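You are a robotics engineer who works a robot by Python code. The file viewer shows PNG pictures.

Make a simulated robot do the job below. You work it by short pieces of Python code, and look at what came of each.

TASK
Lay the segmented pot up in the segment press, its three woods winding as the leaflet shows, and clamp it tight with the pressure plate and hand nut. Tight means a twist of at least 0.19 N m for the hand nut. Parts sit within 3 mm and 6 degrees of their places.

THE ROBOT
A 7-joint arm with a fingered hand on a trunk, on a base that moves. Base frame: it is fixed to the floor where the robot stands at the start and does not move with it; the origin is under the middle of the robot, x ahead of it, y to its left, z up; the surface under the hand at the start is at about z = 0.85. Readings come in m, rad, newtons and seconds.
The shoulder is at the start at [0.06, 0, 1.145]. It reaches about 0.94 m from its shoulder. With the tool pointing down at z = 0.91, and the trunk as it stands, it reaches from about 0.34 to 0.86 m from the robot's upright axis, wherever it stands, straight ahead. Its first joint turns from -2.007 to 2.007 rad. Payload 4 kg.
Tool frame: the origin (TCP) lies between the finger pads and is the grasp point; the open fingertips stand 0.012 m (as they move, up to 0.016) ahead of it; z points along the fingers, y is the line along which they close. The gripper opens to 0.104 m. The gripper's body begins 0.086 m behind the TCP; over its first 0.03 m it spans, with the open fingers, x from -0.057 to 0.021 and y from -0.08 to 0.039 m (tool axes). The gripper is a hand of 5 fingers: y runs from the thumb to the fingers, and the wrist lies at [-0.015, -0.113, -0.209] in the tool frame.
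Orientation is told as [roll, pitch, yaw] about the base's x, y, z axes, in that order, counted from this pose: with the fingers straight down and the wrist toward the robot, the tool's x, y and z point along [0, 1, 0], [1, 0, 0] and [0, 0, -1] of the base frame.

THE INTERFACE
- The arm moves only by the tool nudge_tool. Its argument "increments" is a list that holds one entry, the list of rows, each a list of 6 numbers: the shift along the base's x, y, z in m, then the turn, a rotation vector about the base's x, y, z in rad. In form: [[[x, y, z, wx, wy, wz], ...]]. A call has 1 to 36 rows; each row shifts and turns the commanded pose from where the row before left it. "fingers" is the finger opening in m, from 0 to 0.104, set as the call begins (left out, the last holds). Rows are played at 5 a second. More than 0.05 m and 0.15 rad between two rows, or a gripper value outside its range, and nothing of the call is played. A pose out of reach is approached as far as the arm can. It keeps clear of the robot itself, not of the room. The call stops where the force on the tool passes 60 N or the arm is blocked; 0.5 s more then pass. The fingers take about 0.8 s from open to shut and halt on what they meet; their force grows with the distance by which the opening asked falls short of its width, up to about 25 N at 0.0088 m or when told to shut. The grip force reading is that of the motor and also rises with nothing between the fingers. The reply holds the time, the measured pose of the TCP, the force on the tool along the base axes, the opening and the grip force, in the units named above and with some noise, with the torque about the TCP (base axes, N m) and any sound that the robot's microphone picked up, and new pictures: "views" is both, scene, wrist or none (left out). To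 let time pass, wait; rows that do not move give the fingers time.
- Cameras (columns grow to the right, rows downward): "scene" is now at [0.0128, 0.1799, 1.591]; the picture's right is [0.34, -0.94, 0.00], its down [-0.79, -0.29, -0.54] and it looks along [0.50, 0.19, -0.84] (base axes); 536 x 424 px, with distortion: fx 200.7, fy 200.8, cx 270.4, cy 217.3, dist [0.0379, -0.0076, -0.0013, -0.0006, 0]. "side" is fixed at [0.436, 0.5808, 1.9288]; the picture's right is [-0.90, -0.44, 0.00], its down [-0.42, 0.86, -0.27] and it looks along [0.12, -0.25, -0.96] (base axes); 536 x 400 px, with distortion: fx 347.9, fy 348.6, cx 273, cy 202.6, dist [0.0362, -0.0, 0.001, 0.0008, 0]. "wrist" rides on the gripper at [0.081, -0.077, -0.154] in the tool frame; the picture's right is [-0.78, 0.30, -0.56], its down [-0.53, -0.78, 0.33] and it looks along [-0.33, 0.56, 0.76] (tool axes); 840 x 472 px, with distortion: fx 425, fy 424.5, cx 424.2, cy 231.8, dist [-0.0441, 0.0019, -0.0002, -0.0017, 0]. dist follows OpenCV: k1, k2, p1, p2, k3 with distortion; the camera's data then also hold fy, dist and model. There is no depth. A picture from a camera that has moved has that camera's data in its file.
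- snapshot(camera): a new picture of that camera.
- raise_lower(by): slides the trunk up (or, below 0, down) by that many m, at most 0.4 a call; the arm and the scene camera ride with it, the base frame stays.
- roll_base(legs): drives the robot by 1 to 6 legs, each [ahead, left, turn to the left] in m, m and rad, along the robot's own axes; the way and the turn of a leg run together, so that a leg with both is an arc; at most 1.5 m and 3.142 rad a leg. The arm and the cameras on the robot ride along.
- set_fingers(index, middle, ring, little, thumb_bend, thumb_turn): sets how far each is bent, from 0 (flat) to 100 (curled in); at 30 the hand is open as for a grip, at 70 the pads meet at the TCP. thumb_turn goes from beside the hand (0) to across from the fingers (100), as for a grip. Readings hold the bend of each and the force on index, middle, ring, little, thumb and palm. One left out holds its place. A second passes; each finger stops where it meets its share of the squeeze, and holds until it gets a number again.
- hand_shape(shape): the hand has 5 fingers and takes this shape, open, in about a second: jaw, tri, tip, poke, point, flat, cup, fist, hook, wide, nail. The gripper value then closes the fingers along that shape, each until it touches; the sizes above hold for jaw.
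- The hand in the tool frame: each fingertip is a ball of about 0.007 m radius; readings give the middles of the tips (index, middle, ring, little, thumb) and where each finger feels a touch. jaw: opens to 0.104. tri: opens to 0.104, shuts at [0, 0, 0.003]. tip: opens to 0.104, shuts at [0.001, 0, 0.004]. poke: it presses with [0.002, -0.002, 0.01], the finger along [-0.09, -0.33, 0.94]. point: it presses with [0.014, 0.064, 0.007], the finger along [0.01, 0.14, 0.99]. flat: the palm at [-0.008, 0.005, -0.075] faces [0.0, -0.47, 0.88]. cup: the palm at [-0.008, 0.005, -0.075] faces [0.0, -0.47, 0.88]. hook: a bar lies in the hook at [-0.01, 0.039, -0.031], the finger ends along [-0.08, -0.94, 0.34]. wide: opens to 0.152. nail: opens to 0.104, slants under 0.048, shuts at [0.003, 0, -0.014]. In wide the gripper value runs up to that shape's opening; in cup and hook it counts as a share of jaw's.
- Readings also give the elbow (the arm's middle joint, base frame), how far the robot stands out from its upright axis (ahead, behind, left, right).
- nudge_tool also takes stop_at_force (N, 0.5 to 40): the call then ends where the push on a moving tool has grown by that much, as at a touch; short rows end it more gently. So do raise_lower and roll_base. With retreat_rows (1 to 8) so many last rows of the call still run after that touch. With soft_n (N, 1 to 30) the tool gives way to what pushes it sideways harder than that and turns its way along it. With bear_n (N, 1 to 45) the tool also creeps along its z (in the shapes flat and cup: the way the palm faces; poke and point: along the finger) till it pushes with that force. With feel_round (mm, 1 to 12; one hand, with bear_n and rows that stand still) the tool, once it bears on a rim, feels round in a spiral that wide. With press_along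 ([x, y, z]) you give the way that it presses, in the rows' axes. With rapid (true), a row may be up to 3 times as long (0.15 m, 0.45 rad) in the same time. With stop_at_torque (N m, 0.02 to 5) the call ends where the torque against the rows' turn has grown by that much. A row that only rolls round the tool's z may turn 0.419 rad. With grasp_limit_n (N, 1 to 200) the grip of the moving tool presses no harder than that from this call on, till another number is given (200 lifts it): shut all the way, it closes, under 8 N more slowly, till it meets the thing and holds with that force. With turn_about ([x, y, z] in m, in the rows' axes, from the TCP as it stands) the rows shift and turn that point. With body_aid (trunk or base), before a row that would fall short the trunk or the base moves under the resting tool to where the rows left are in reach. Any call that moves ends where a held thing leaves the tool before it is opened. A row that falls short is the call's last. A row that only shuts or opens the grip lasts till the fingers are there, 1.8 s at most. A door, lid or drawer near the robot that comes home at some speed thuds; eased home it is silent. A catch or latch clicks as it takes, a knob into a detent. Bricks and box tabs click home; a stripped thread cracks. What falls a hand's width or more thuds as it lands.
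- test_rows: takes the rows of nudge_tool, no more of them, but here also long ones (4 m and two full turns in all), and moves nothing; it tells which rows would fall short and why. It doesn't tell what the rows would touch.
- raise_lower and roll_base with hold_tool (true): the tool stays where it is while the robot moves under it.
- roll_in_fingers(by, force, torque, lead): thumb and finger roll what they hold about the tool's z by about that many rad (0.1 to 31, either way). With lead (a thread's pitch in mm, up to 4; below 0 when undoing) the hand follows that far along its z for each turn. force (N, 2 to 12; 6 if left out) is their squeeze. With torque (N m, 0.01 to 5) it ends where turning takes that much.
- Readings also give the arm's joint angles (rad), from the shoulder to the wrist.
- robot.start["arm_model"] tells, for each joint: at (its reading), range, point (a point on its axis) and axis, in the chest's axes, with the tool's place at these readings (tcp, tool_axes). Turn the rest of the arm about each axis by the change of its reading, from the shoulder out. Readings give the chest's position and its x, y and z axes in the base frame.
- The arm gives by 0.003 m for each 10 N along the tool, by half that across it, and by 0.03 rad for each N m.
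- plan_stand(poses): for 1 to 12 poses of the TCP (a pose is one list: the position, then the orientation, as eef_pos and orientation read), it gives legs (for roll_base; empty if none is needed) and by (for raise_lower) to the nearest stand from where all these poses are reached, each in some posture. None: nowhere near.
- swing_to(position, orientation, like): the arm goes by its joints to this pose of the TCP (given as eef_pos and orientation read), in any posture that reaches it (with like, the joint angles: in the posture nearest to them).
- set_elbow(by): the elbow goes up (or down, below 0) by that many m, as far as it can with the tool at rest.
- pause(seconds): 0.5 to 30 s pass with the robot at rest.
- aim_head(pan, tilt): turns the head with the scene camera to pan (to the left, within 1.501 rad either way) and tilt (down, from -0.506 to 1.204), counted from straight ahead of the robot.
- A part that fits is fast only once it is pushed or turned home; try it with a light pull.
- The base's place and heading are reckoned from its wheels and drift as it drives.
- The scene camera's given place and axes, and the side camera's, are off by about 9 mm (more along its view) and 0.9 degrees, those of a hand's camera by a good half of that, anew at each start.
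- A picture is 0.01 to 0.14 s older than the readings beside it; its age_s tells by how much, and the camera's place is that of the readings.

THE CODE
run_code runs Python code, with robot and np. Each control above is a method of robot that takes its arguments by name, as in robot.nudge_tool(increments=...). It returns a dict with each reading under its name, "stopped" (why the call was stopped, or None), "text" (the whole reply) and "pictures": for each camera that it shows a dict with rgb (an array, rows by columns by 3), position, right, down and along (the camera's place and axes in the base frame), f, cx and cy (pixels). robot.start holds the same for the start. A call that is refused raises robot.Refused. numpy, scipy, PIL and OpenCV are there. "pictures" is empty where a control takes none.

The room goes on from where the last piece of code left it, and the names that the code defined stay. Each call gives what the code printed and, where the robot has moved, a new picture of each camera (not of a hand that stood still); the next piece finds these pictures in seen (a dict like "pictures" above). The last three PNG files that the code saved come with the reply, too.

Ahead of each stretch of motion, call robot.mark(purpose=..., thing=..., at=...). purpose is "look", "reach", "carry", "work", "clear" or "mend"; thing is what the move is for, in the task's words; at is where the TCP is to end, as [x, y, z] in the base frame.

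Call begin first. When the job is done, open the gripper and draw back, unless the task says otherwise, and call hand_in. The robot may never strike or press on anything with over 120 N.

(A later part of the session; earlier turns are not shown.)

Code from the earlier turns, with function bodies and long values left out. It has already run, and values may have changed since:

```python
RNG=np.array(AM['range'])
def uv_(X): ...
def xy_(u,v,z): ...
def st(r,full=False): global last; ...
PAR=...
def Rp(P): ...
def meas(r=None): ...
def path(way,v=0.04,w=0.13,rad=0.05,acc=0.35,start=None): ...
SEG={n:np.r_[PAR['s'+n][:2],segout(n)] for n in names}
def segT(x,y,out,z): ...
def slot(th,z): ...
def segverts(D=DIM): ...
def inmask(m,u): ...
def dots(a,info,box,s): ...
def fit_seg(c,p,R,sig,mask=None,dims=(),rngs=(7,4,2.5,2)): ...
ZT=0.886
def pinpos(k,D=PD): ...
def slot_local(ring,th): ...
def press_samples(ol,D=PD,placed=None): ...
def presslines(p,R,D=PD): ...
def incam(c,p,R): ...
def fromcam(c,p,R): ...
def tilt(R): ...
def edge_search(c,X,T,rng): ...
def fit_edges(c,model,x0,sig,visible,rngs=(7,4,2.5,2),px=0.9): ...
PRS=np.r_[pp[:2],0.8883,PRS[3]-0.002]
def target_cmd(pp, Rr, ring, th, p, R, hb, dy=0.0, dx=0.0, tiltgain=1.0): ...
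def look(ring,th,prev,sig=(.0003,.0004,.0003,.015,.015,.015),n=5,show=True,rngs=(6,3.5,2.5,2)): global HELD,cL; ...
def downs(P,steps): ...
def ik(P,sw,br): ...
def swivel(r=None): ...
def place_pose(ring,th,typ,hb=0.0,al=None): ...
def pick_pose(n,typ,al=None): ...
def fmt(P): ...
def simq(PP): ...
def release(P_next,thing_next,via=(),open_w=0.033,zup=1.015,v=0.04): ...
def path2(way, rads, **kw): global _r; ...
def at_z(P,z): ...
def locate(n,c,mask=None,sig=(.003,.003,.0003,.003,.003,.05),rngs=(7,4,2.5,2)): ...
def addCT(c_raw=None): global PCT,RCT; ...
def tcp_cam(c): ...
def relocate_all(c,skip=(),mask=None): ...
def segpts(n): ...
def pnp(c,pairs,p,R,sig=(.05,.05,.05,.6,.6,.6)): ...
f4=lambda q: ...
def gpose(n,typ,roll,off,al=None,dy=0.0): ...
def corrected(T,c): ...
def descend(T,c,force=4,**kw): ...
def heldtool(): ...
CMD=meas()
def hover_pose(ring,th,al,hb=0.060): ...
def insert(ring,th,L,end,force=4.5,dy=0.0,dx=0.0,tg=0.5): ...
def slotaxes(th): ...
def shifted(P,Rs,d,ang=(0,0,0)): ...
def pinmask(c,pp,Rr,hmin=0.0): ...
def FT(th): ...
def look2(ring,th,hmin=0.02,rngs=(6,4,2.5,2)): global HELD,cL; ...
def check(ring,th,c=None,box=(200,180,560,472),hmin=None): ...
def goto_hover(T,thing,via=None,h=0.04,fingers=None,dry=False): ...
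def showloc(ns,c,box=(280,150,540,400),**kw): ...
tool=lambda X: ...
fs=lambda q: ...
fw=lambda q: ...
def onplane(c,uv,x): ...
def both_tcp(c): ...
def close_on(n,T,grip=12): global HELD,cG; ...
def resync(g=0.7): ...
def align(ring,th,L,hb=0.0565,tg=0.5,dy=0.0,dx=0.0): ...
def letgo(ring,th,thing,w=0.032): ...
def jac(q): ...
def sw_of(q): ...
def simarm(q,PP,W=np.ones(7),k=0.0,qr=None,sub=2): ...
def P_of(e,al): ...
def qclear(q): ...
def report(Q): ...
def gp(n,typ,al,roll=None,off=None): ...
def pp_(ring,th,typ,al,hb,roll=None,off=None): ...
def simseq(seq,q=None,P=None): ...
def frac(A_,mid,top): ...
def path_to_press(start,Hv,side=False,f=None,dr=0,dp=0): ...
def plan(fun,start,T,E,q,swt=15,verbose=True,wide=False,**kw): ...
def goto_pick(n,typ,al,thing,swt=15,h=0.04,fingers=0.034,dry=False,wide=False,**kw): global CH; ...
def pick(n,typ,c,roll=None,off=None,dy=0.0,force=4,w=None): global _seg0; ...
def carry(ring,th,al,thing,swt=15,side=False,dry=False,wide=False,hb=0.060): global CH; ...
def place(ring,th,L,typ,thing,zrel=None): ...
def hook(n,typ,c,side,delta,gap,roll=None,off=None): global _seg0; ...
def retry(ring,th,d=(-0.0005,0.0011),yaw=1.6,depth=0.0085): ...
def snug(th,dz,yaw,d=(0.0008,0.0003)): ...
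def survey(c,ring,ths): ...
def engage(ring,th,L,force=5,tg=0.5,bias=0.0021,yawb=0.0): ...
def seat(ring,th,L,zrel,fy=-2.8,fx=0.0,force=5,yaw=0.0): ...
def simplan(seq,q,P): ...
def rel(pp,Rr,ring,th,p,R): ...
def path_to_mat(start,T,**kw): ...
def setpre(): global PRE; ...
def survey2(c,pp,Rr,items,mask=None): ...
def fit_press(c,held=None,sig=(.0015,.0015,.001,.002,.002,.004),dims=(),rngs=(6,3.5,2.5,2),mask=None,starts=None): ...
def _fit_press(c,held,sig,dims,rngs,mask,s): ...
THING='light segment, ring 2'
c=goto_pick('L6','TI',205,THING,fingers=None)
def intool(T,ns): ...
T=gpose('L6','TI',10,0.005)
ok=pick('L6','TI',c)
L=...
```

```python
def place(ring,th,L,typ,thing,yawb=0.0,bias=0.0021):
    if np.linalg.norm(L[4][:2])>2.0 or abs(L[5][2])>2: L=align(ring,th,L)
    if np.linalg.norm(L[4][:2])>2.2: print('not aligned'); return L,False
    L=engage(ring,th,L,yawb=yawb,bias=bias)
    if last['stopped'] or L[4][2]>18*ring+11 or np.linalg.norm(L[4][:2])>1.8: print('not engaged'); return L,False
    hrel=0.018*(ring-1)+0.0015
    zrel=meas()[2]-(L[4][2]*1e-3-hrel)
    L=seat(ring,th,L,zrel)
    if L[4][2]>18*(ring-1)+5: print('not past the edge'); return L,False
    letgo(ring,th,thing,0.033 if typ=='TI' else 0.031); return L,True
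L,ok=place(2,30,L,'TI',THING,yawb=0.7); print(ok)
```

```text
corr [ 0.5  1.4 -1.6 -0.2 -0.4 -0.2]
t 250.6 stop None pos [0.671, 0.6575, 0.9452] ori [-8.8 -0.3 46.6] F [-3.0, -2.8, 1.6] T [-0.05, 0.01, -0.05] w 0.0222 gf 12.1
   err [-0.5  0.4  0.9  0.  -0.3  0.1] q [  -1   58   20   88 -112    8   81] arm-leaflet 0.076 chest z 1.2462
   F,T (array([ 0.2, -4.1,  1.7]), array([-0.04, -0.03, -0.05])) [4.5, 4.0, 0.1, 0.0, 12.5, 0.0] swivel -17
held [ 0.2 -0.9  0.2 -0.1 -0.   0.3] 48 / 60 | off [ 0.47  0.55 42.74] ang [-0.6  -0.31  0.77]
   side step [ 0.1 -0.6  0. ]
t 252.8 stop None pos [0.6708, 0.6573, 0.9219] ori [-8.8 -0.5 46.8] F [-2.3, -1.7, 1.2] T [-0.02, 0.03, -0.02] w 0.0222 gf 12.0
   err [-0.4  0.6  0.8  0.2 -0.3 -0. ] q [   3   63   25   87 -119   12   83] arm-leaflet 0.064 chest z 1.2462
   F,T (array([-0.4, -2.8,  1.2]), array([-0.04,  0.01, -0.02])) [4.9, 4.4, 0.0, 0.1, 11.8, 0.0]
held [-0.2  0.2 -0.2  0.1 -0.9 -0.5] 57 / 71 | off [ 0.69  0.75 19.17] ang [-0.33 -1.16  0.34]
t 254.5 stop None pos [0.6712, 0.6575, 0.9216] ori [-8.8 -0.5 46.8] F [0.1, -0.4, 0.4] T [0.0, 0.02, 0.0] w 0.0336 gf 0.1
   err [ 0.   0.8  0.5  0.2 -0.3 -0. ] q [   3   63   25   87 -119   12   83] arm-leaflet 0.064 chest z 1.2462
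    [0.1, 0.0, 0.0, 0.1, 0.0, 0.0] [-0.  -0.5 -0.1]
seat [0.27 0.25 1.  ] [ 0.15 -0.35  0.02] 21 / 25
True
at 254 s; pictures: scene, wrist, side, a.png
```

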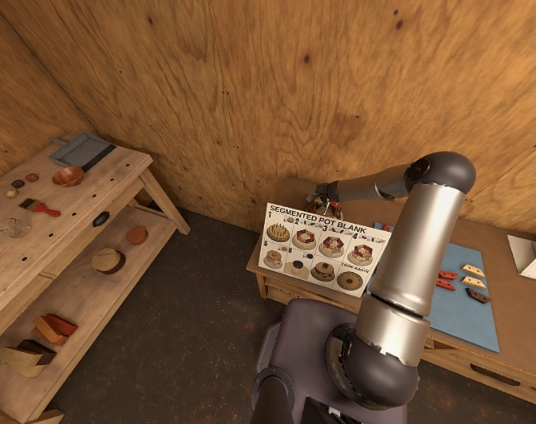

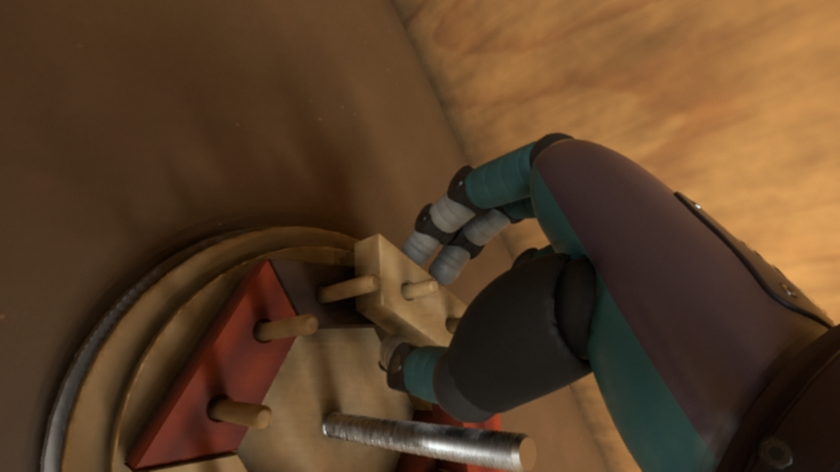

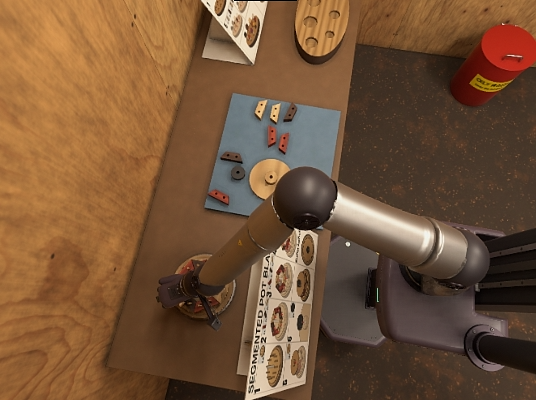

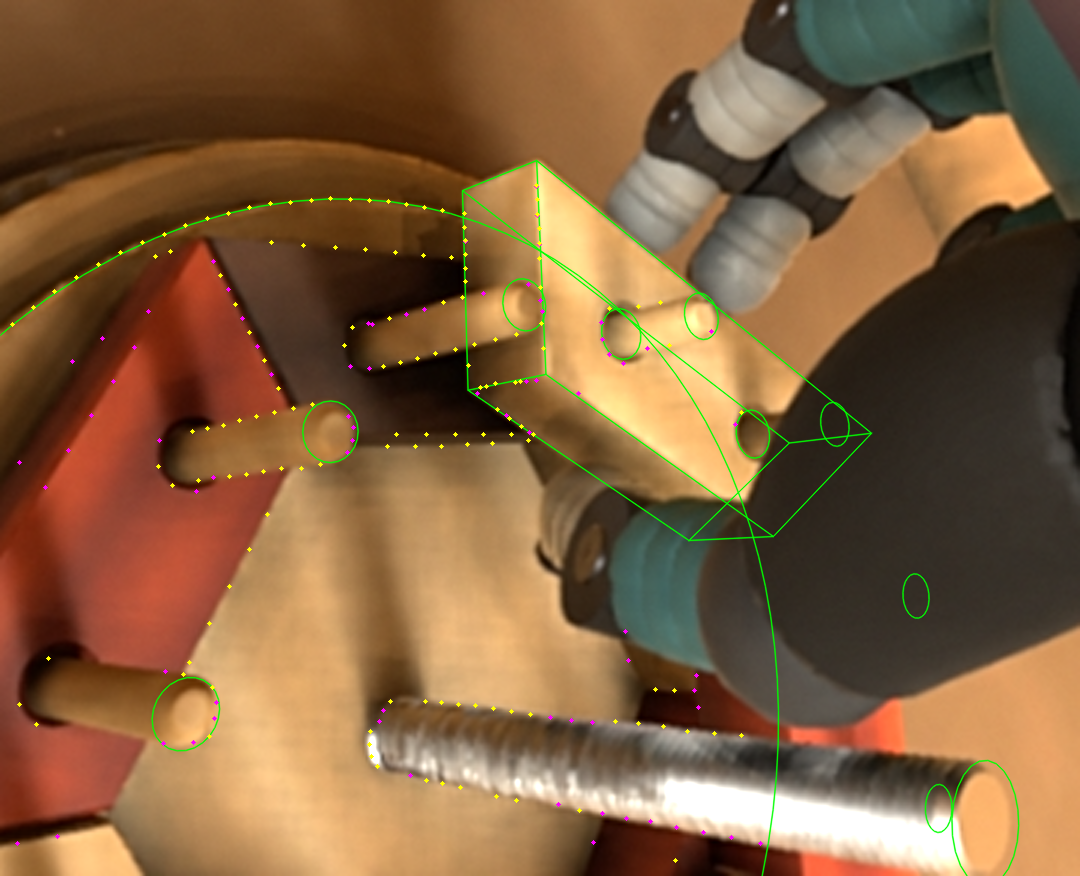

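```python
setpre()
THING='dark segment, ring 2'
c=goto_pick('D5','TI',274,THING,fingers=None,dry=True)
T=gp('D5','TI',274); print(T,uv_(T[:3]))
b=plan(path_to_mat,CMD,T,T,np.array(last['joint angles']),15,side=True,h=0.04)
for P,q in zip(b[1],b[2]): print(np.round(uv_(P[:3]),3),np.round(P[2:],3),np.round(np.degrees(q)).astype(int),round(qclear(q)*1e3))
```

```text
pre [0. 0. 0. 0. 0. 0.]
plan (0.5, 0, 12) 22 sw  -24 wrist [-166  -39   30] | clear  20 (end  28) | margin  -2 (j5) | min j6   4 | max dq 57
every row is in reach
[  0.519    0.3062   0.8835 273.8655  10.       0.    ] [0.5819 0.1563 0.8835]
plan (0.5, 0, 12) 22 sw  -24 wrist [-166  -39   30] | clear  20 (end  28) | margin  -2 (j5) | min j6   4 | max dq 57
[0.822 0.454 0.921] [  0.921 210.998   9.108  -0.427] [   3   63   25   87 -119   12   83] 64
[0.822 0.454 0.931] [  0.931 210.998   9.108  -0.427] [   1   61   23   87 -116   11   82] 69
[0.822 0.454 0.951] [  0.951 210.998   9.108  -0.427] [  -2   58   18   88 -109    8   79] 79
[0.822 0.454 0.981] [  0.981 210.998   9.108  -0.427] [-17  51  -3  89 -87  -5  70] 82
[0.822 0.452 1.02 ] [  1.02  211.14    9.11   -0.372] [ -15   47   -1   90 -144   -6  126] 89
[0.819 0.422 1.043] [  1.043 213.848   9.149   0.681] [  -9   44    2   91 -147  -10  122] 96
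[0.814 0.383 1.045] [  1.045 217.332   9.198   2.034] [   0   43    7   92 -149  -13  115] 93
[0.809 0.343 1.045] [  1.045 220.83    9.248   3.393] [   7   43   11   92 -150  -17  109] 89
[0.804 0.304 1.045] [  1.045 224.327   9.297   4.752] [  14   43   14   91 -152  -21  103] 85
[0.8   0.264 1.045] [  1.045 227.825   9.347   6.111] [  19   44   15   90 -154  -25   97] 82
[0.795 0.225 1.045] [  1.045 231.323   9.397   7.47 ] [  24   45   16   88 -155  -30   92] 78
[0.79  0.186 1.045] [  1.045 234.895   9.447   8.791] [  28   46   16   85 -157  -35   87] 76
[0.779 0.148 1.041] [  1.041 239.425   9.512   9.565] [  33   47   17   83 -159  -39   80] 83
[0.758 0.116 1.031] [  1.031 245.26    9.594   9.324] [  39   49   19   83 -160  -43   71] 101
[0.728 0.095 1.015] [  1.015 251.846   9.688   7.959] [  45   51   22   84 -161  -46   61] 119
[0.695 0.085 0.997] [  0.997 258.384   9.78    5.805] [  50   53   24   87 -162  -49   51] 108
[0.661 0.079 0.977] [  0.977 264.764   9.871   3.413] [  55   55   25   88 -164  -52   43] 103
[0.627 0.08  0.958] [  0.958 270.696   9.955   1.188] [  58   57   25   90 -166  -54   36] 96
[0.601 0.102 0.94 ] [  0.94  273.835  10.      0.012] [  59   58   26   95 -167  -52   32] 68
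[0.591 0.129 0.932] [  0.932 273.866  10.      0.   ] [  59   58   26  100 -166  -47   32] 47
[0.585 0.147 0.926] [  0.926 273.866  10.      0.   ] [  59   58   27  103 -166  -44   32] 30
[0.582 0.156 0.924] [  0.924 273.866  10.      0.   ] [  58   58   27  104 -165  -42   31] 21
at 254 s; pictures: scene, wrist, side
```

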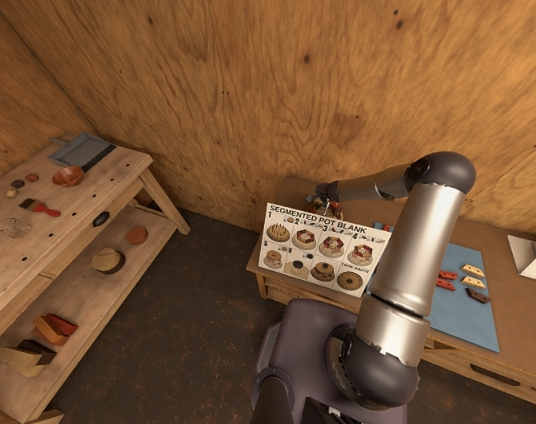

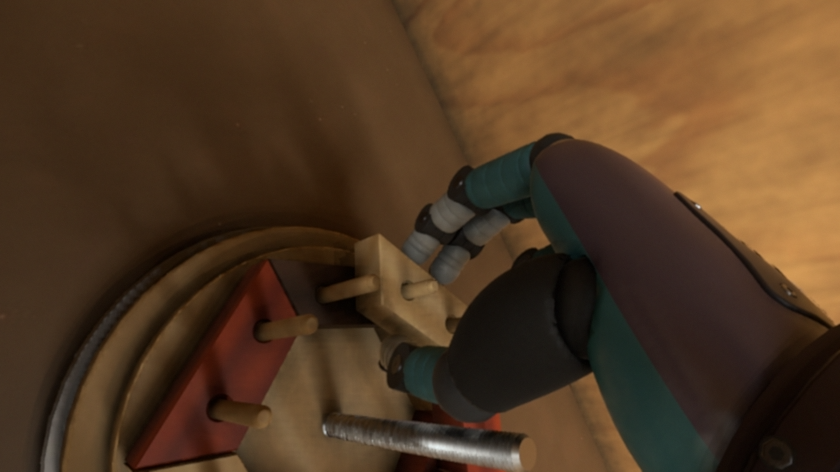

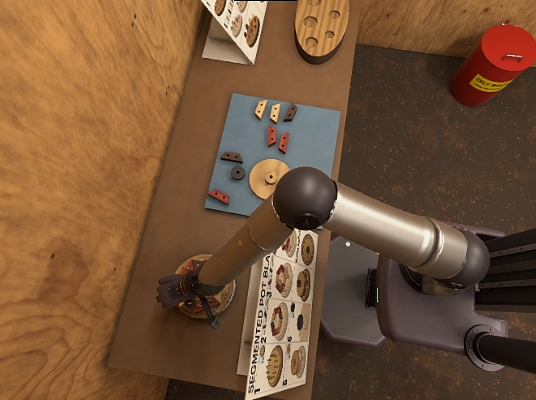

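```python
q=np.array(last['joint angles']); res=[]
def ptm2(start,T,f,dr,dp,da,r0,p0,h=0.04,side=True):
    Hd=at_z(T,T[2]+h); A0=at_z(start,0.995); A_=at_z(start,1.045); A_[3:]+=[da,r0,p0]; top=at_z(Hd,max(0.99,Hd[2]+0.04)); t=uv_(T[:3])
    top[:3]=xy_(t[0]+0.03,0.07,0.95); mid=(A_+top)/2; mid[:3]=xy_(0.78,0.10,1.045)
    f=frac(A_,mid,top) if f is None else f; mid[3:]=A_[3:]+(top[3:]-A_[3:])*f+[0,dr,dp]
    return path2([A0,A_,mid,top,Hd],[0.01,(0.035,0.06),0.1,(0.06,0.04)],acc=0.25,start=start)
for f in (None,0.2,0.8):
  for da in (-10,0,10):
    for r0,p0 in ((0,0),(-8,0),(8,0),(0,8),(0,-8)):
        PP=ptm2(CMD,T,f,0,0,da,r0,p0); Q=simarm(q,np.vstack([PP,path([T],v=0.015,start=PP[-1])[1:]]),sub=2)
        res.append((abs(sw_of(Q[-1])-12)+np.degrees(np.abs(np.diff(Q,axis=0)).max()),(f,da,r0,p0),len(PP),report(Q)))
for r_ in sorted(res,key=lambda x:x[0])[:12]: print(r_[1:])
print([x[1:] for x in res if x[1][1:]==(0,0,0)])
```

```text
((0.2, -10, 0, 0), 25, 'sw   11 wrist [-122  -56   -1] | clear  20 (end  28) | margin  35 (j5) | min j6   8 | max dq 28')
((None, -10, -8, 0), 23, 'sw   10 wrist [-122  -56   -1] | clear  20 (end  28) | margin  34 (j5) | min j6   7 | max dq 27')
((0.8, -10, -8, 0), 23, 'sw   10 wrist [-123  -56   -1] | clear  20 (end  28) | margin  34 (j5) | min j6   7 | max dq 27')
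((None, 0, 0, 8), 22, 'sw   11 wrist [-122  -56   -1] | clear  20 (end  28) | margin  34 (j5) | min j6   7 | max dq 28')
((0.2, 0, 0, 0), 24, 'sw   11 wrist [-122  -56   -1] | clear  20 (end  28) | margin  35 (j5) | min j6   8 | max dq 28')
((0.8, 0, 0, 8), 22, 'sw   11 wrist [-122  -56   -1] | clear  20 (end  28) | margin  34 (j5) | min j6   7 | max dq 28')
((0.2, 0, -8, 0), 24, 'sw   11 wrist [-122  -56   -1] | clear  20 (end  28) | margin  35 (j5) | min j6   8 | max dq 28')
((0.8, 10, 0, 0), 23, 'sw    8 wrist [-124  -55    0] | clear  20 (end  28) | margin  32 (j5) | min j6   7 | max dq 26')
((None, 10, 0, 0), 23, 'sw    8 wrist [-125  -54    1] | clear  20 (end  28) | margin  32 (j5) | min j6   7 | max dq 25')
((None, 10, -8, 0), 23, 'sw   11 wrist [-122  -56   -1] | clear  20 (end  28) | margin  34 (j5) | min j6   8 | max dq 29')
((None, 10, 8, 0), 23, 'sw   11 wrist [-122  -56   -1] | clear  20 (end  28) | margin  34 (j5) | min j6   8 | max dq 29')
((0.8, 10, -8, 0), 23, 'sw   11 wrist [-122  -56   -1] | clear  20 (end  28) | margin  34 (j5) | min j6   8 | max dq 29')
[((None, 0, 0, 0), 22, 'sw    7 wrist [-126  -54    1] | clear  20 (end  28) | margin  31 (j5) | min j6   7 | max dq 28'), ((0.2, 0, 0, 0), 24, 'sw   11 wrist [-122  -56   -1] | clear  20 (end  28) | margin  35 (j5) | min j6   8 | max dq 28'), ((0.8, 0, 0, 0), 22, 'sw    7 wrist [-126  -54    1] | clear  20 (end  28) | margin  31 (j5) | min j6   7 | max dq 28')]
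at 254 s; pictures: none, as the robot has not moved
```

```python
def plan(fun,start,T,E,q,swt=15,verbose=True,wide=False,**kw):
    best=None
    cands=[(None,0,0)]+[(f,0,0) for f in (0.1,0.3,0.7,0.9)]+[(f,dr,dp) for f in (0.2,0.5,0.8) for dr,dp in ((12,0),(-12,0),(0,12),(0,-12))+(((22,0),(-22,0),(0,22),(0,-22)) if wide else ())]
    for f,dr,dp in cands:
        PP=fun(start,T,f=f,dr=dr,dp=dp,**kw)
        if len(PP)>37: continue
        Q=simarm(q,np.vstack([PP,path([E],v=0.015,start=PP[-1])[1:]]),sub=3)
        mg=np.degrees(np.minimum(Q-RNG[:,0],RNG[:,1]-Q)).min(); cl=min(qclear(x) for x in Q); sw=sw_of(Q[-1]); dq=np.degrees(np.abs(np.diff(Q,axis=0)).max())
        cost=max(0,abs(sw-swt)-15)+6*max(0,6-mg)+4000*max(0,0.03-cl)+1*max(0,dq-13)+(abs(dr)+abs(dp))*0.5+len(PP)*0.7
        if best is None or cost<best[0]: best=(cost,PP,Q,(f,dr,dp),cl,mg)
    if verbose: print('plan',best[3],len(best[1]),report(best[2]))
    return best
b=plan(path_to_mat,CMD,T,T,np.array(last['joint angles']),15,side=True,h=0.035)
if b[5]>10 and b[4]>0.018:
    c=goto_pick('D5','TI',274,THING,fingers=None,h=0.035)
```

```text
plan (0.3, 0, 0) 23 sw    9 wrist [-124  -55    0] | clear  20 (end  28) | margin  34 (j5) | min j6   4 | max dq 21
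plan (0.3, 0, 0) 23 sw    9 wrist [-124  -55    0] | clear  20 (end  28) | margin  34 (j5) | min j6   4 | max dq 21
every row is in reach
t 260.1 stop None pos [0.5188, 0.3056, 0.9176] ori [ -9.7  -0.2 109.5] F [-0.4, 0.2, -0.3] T [0.02, 0.0, -0.01] w 0.0343 gf 0.1
   err [-0.2 -0.6 -0.9  0.2 -0.3 -0.2] q [  26   55  -12  104 -126  -58    3] arm-leaflet 0.139 chest z 1.2434
    swivel 11
D5 moved [-0.7  0.9  0.4] 88 / 97 OK
at 260 s; pictures: scene, wrist, side, a.png
```

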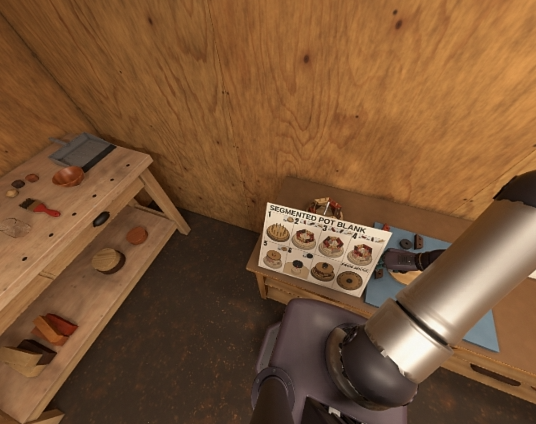

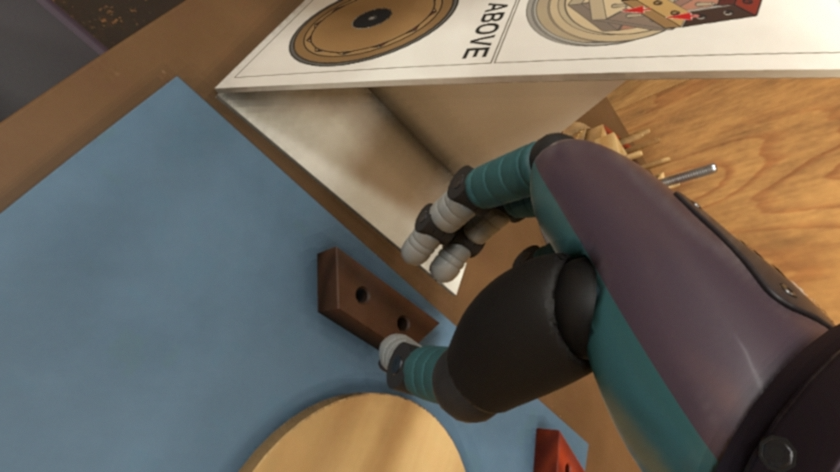

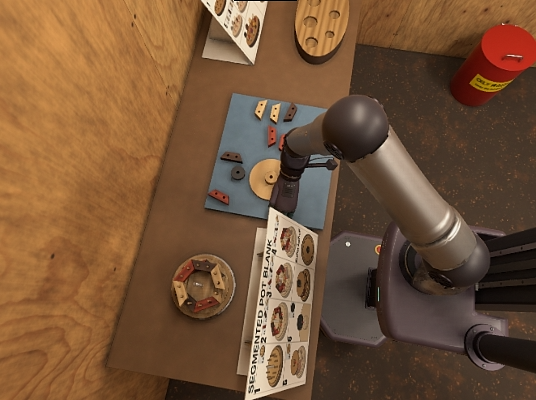

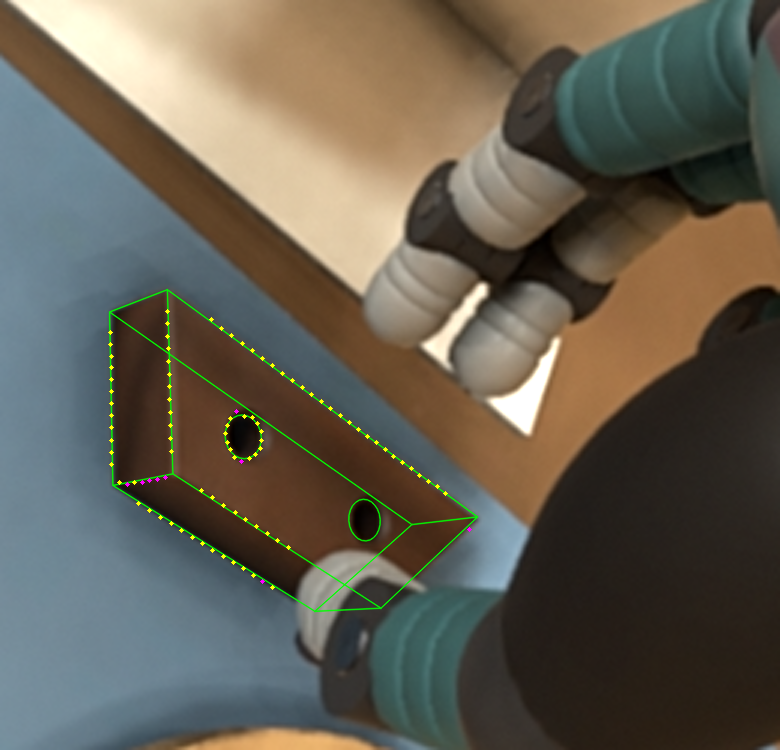

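```python
ok=pick('D5','TI',c); print(ok)
if ok: L=carry(2,90,270,THING,side=True)
```

```text
t 262.2 stop None pos [0.5185, 0.3094, 0.8832] ori [-10.   -0.4 110.1] F [-0.1, 0.4, 0.2] T [-0.01, 0.02, -0.02] w 0.0343 gf 0.1
   err [ 0.2  0.4 -0.2  0.3  0.  -0.4] q [  28   60  -10  102 -124  -55    0] arm-leaflet 0.13 chest z 1.2452
    [0.1, 0.0, 0.0, 0.1, 0.0, 0.0]
D5 moved [-0.8 -0.9  0.4] 58 / 63 OK
   off target [-1.3 -0.5 -0.2]
t 263.3 stop None pos [0.5174, 0.3086, 0.8839] ori [-10.   -0.4 110.1] F [0.0, 1.0, -0.5] T [-0.01, 0.0, -0.01] w 0.024 gf 11.9
   err [ 0.4 -0.4  0.5  0.3  0.  -0.4] q [  28   60  -10  102 -124  -55    0] arm-leaflet 0.131 chest z 1.2452
    [4.8, 3.3, 0.1, 0.0, 8.1, 0.0]
   in hand [ 0.1  1.   0.5 -0.3 -0.1 -0.2] 83 / 90 (array([-4.8,  0.1, -2.8]), array([ 179.4,   -9.9, -179.9]))
True
plan (None, 0, 0) 22 sw    1 wrist [-116  -42   44] | clear  18 (end  56) | margin  31 (j5) | min j6  41 | max dq  7
every row is in reach
t 268.5 stop None pos [0.6186, 0.665, 0.9594] ori [ -9.6  -0.6 105.9] F [-0.1, 0.3, -1.0] T [-0.02, -0.03, 0.02] w 0.0225 gf 11.6
   err [ 0.1  1.3 -2.4  0.4 -0.3 -0. ] q [ -11   57   -4   82 -117  -45   47] arm-leaflet 0.108 chest z 1.2443
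    [4.7, 5.7, 0.1, 0.0, 10.4, 0.0] swivel 3
held [ 0.3 -0.3  0.2 -0.9 -1.6  0.9] 74 / 80 | press [-0.81 -0.02  0.38  0.01  0.06  0.2 ] 181 / 310 | off [ 0.86 -1.06 56.3 ] ang [-0.94 -1.39  1.07]
    (array([-5. , -0.2, -2.9]), array([178.6,  -8.3, 179.2]))
at 269 s; pictures: scene, wrist, side, a.png
```

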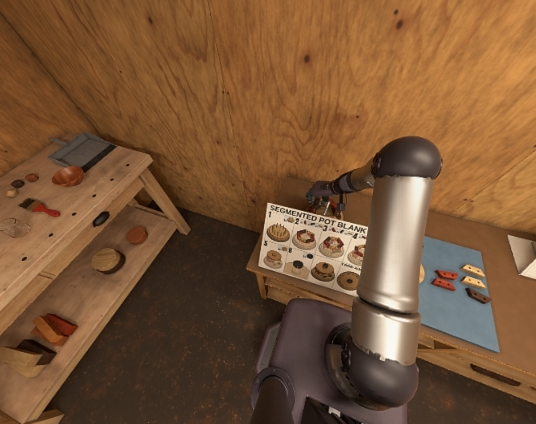

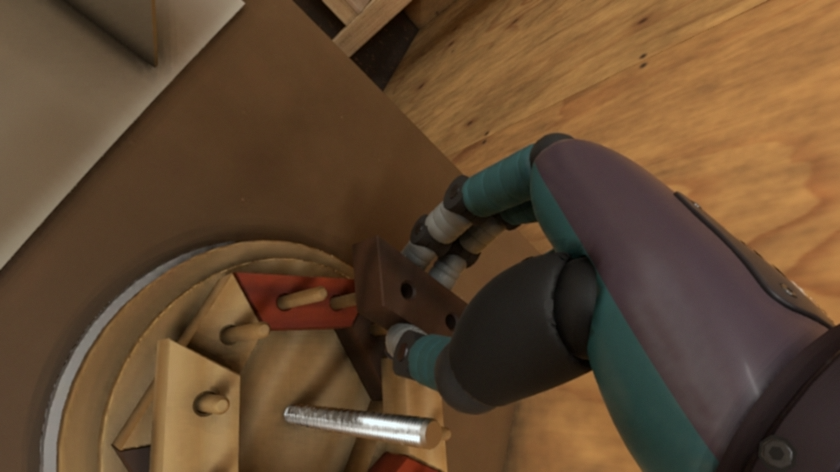

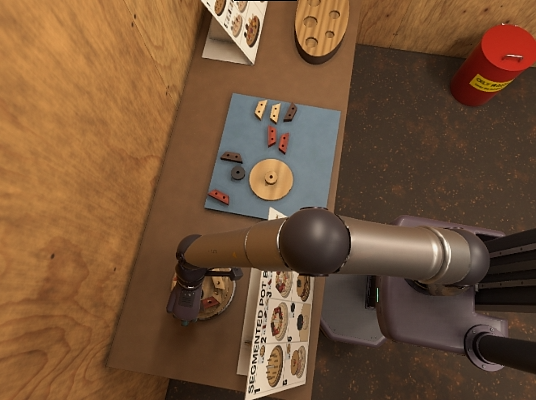

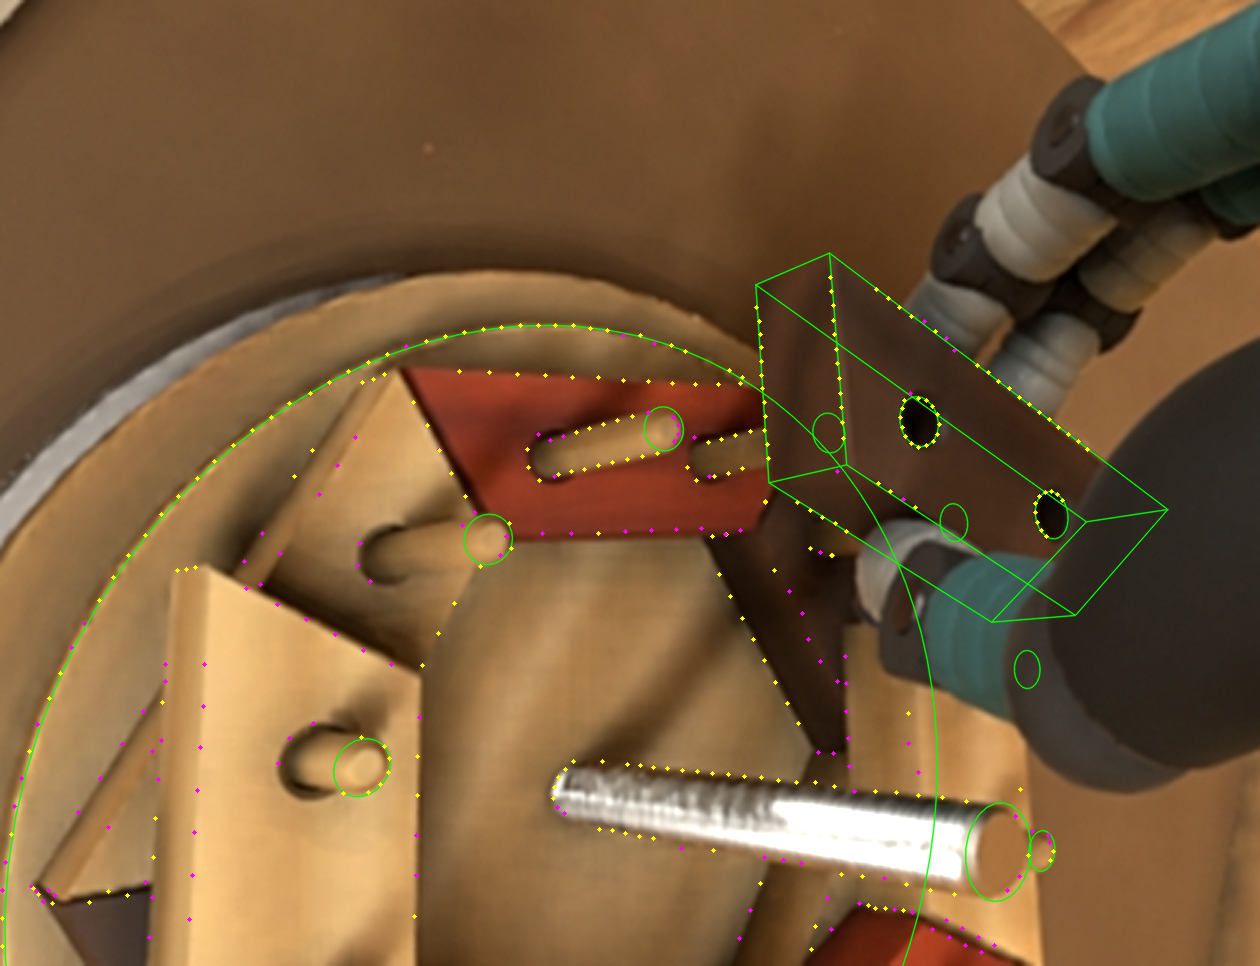

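```python
L,ok=place(2,90,L,'TI',THING,yawb=0.2); print(ok)
```

```text
corr [-1.   1.1 -0.7 -1.2 -0.7 -0.5]
t 270.7 stop None pos [0.6182, 0.6668, 0.948] ori [ -9.   -1.  104.5] F [-0.2, -1.5, -0.3] T [0.02, 0.01, 0.0] w 0.0225 gf 12.0
   err [ 1.1  0.3 -0.  -0.1 -0.2 -0. ] q [ -10   59   -3   81 -117  -44   47] arm-leaflet 0.102 chest z 1.2441
   F,T (array([-0.3, -0.6, -0.1]), array([0.02, 0.  , 0.  ])) [4.7, 4.5, 0.1, 0.0, 10.6, 0.1] swivel 2
held [ 0.  -0.4  0.2  0.  -0.  -0.5] 58 / 62 | off [ 1.26  0.37 44.06] ang [-0.43 -0.62 -0.74]
   side step [-0.1  1.6  0. ]
t 273.0 stop None pos [0.6184, 0.6681, 0.9251] ori [ -9.   -0.9 104.5] F [0.1, -4.0, 1.5] T [-0.04, 0.03, 0.04] w 0.0211 gf 11.9
   err [ 1.9  0.1  1.7 -0.1 -0.2  0.1] q [  -9   62   -2   80 -115  -42   45] arm-leaflet 0.09 chest z 1.2446
   F,T (array([-1. , -3.9,  1.5]), array([-0.03,  0.04,  0.04])) [4.0, 3.8, 0.1, 0.1, 12.0, 0.0]
held [-0.  -0.8 -0.1 -0.4  0.7 -0.5] 43 / 51 | off [ 0.98  0.31 21.69] ang [-0.84  0.06 -1.31]
t 275.2 stop None pos [0.6179, 0.6676, 0.9244] ori [ -9.   -1.  104.5] F [-0.4, 0.2, -0.4] T [0.01, 0.01, 0.0] w 0.0341 gf 0.1
   err [ 1.4 -0.4  1.  -0.1 -0.2 -0. ] q [  -9   62   -2   80 -115  -43   45] arm-leaflet 0.089 chest z 1.2435
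    [0.1, 0.0, 0.0, 0.0, 0.0, 0.0] [-0.1 -0.8 -0.1]
seat [0.07 0.06 0.81] [ 0.05 -0.11  0.09] 39 / 40
True
at 275 s; pictures: scene, wrist, side, a.png
```

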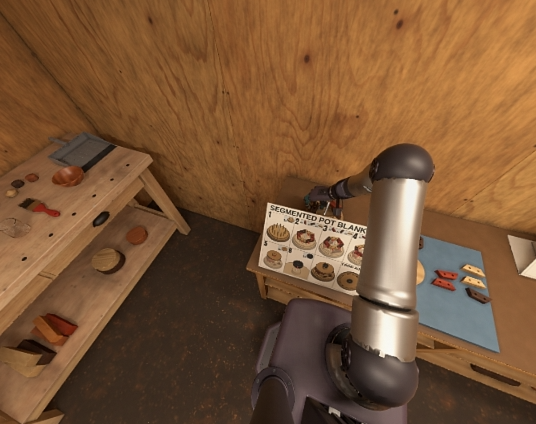

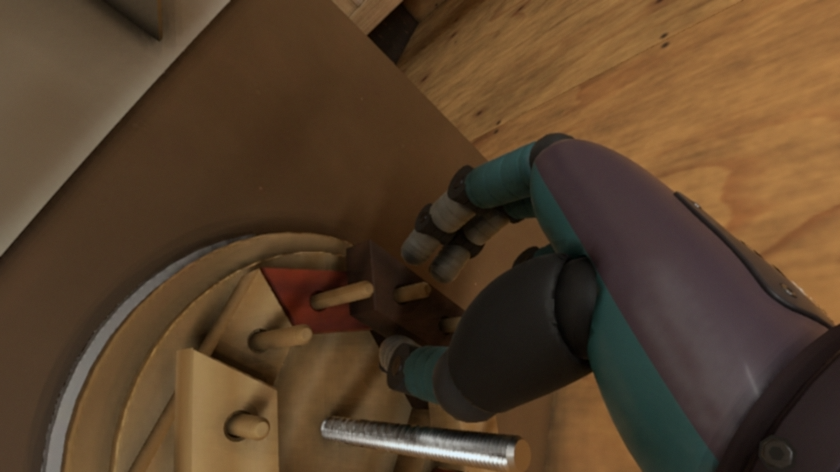

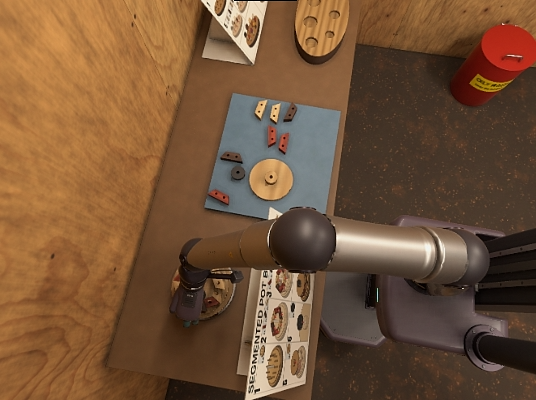

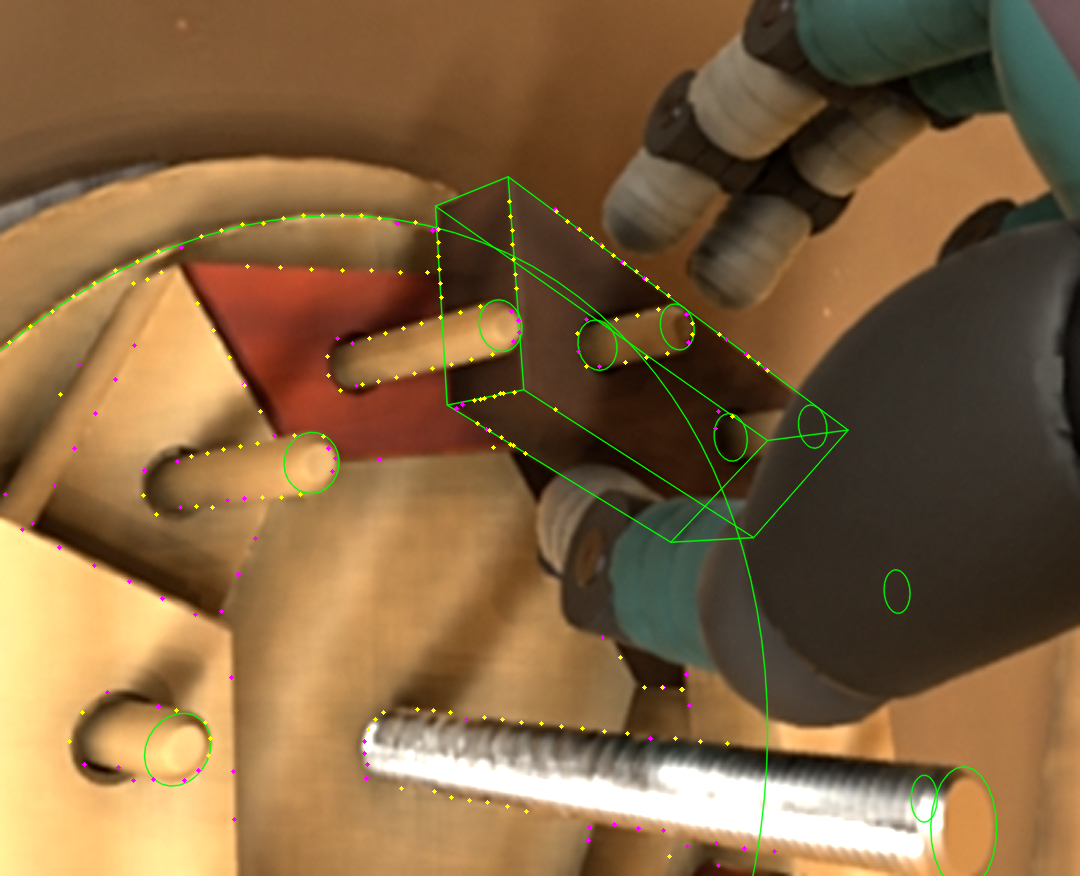

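```python
setpre()
THING='red segment, ring 2'
c=goto_pick('R6','TI',253,THING,fingers=None)
if c is not None: relocate_all(c,skip=('R6',))
```

```text
pre [0. 0. 0. 0. 0. 0.]
plan (None, 0, 0) 17 sw   10 wrist [-116  -56   34] | clear  39 (end 114) | margin  42 (j5) | min j6  42 | max dq  4
every row is in reach
t 279.4 stop None pos [0.7122, 0.3501, 0.9228] ori [-9.9 -0.1 88.7] F [0.5, -0.9, 1.1] T [0.02, 0.01, 0.0] w 0.0339 gf 0.1
   err [-1.   0.6 -0.7  0.2 -0.1 -0.1] q [  19   65  -12   74 -117  -58   36] arm-leaflet 0.133 chest z 1.2448
    swivel 11
R6 moved [-0.5  2.1 -0.2] 94 / 100 OK
at 279 s; pictures: scene, wrist, side, a.png
```

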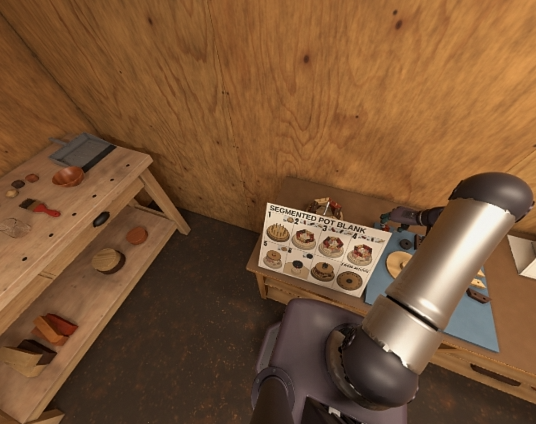

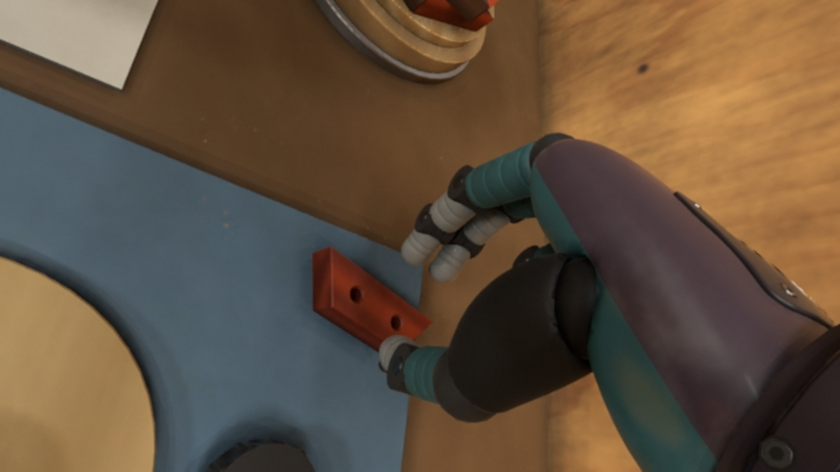

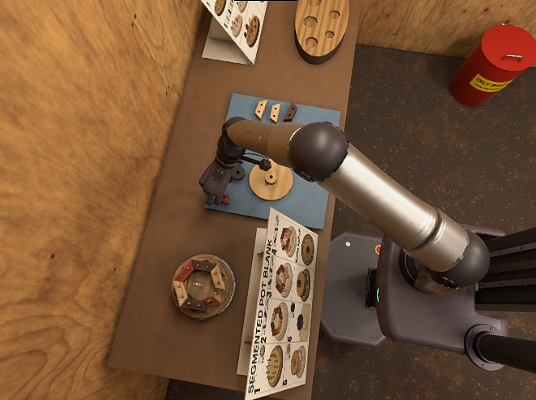

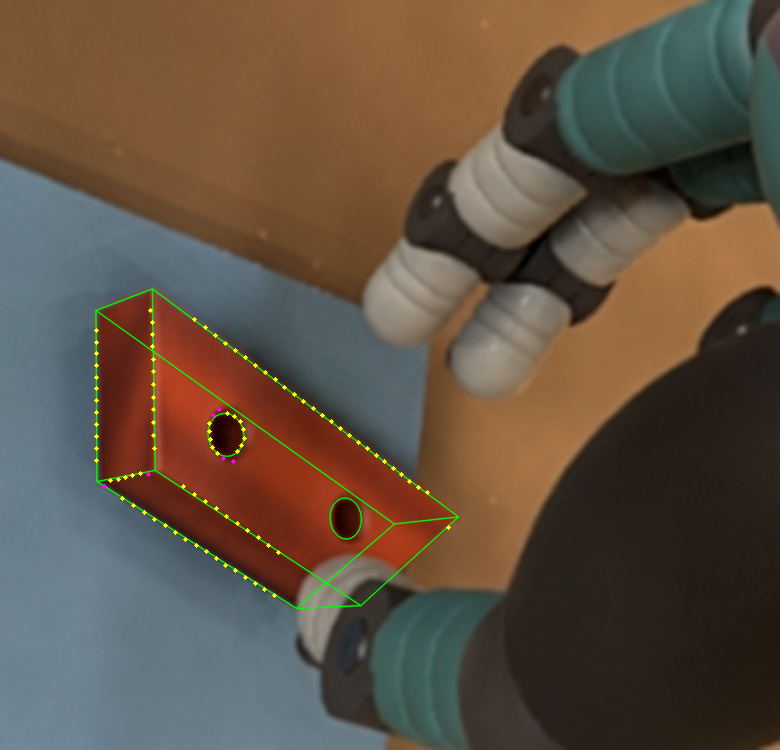

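```python
ok=pick('R6','TI',c); print(ok)
if ok:
    L=carry(2,150,330,THING,hb=0.061)
    if L is not None: survey2(cL,L[0],L[1],[(2,90),(2,210)])
```

```text
t 281.7 stop None pos [0.7114, 0.3533, 0.8819] ori [-9.9 -0.1 88.7] F [0.2, 0.0, 0.0] T [0.01, -0.02, 0.0] w 0.0339 gf 0.0
   err [-1.6  0.6 -2.3  0.4 -0.1 -0.1] q [  19   70  -11   72 -115  -56   34] arm-leaflet 0.112 chest z 1.2448
    [0.0, 0.0, 0.0, 0.1, 0.0, 0.1]
R6 moved [-0.5  0.2  0.9] 49 / 52 OK
   off target [ 1.1 -0.3  1.1]
t 282.9 stop None pos [0.7137, 0.3523, 0.8831] ori [-9.9 -0.1 88.7] F [-0.8, -0.1, 0.6] T [0.01, 0.04, -0.01] w 0.0233 gf 11.5
   err [-0.4 -0.4 -1.1  0.4 -0.1 -0.1] q [  19   71  -11   71 -115  -56   34] arm-leaflet 0.114 chest z 1.2448
    [4.6, 4.1, 0.0, 0.0, 8.9, 0.1]
   in hand [-0.2  0.9  1.  -0.1 -0.2 -1.3] 81 / 92 (array([-5.4,  0.8, -3. ]), array([ 179.6,   -9.8, -179.2]))
True
plan (None, 0, 0) 18 sw    4 wrist [-147  -78   18] | clear  81 (end 115) | margin  16 (j5) | min j6  55 | max dq  4
every row is in reach
t 287.4 stop None pos [0.5856, 0.625, 0.9603] ori [ -9.6  -0.2 166.3] F [-0.1, -0.1, -0.3] T [-0.01, 0.01, 0.01] w 0.0204 gf 11.7
   err [ 0.   2.1 -2.1  0.1 -0.2  0. ] q [ -12   66   -8   63 -144  -82   18] arm-leaflet 0.139 chest z 1.2456
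    [5.3, 4.9, 0.0, 0.0, 10.2, 0.0] swivel 7
held [ 0.6 -0.5  0.2 -1.7 -0.7  2.1] 79 / 88 | press [-0.24  1.39  0.56 -0.   -0.02  0.02] 190 / 310 | off [ 1.64 -1.79 57.71] ang [-1.54 -0.51  2.28]
    (array([-5.9,  0.5, -3.1]), array([178.3,  -9.1, 178.7]))
(2, 90) [ 0.63 -0.18  1.04] [ 0.1   0.06 -0.21] 30 / 34
(2, 210) [0.09 0.2  0.16] [-0.14  0.28 -0.92] 47 / 65
at 287 s; pictures: scene, wrist, side, a.png
```

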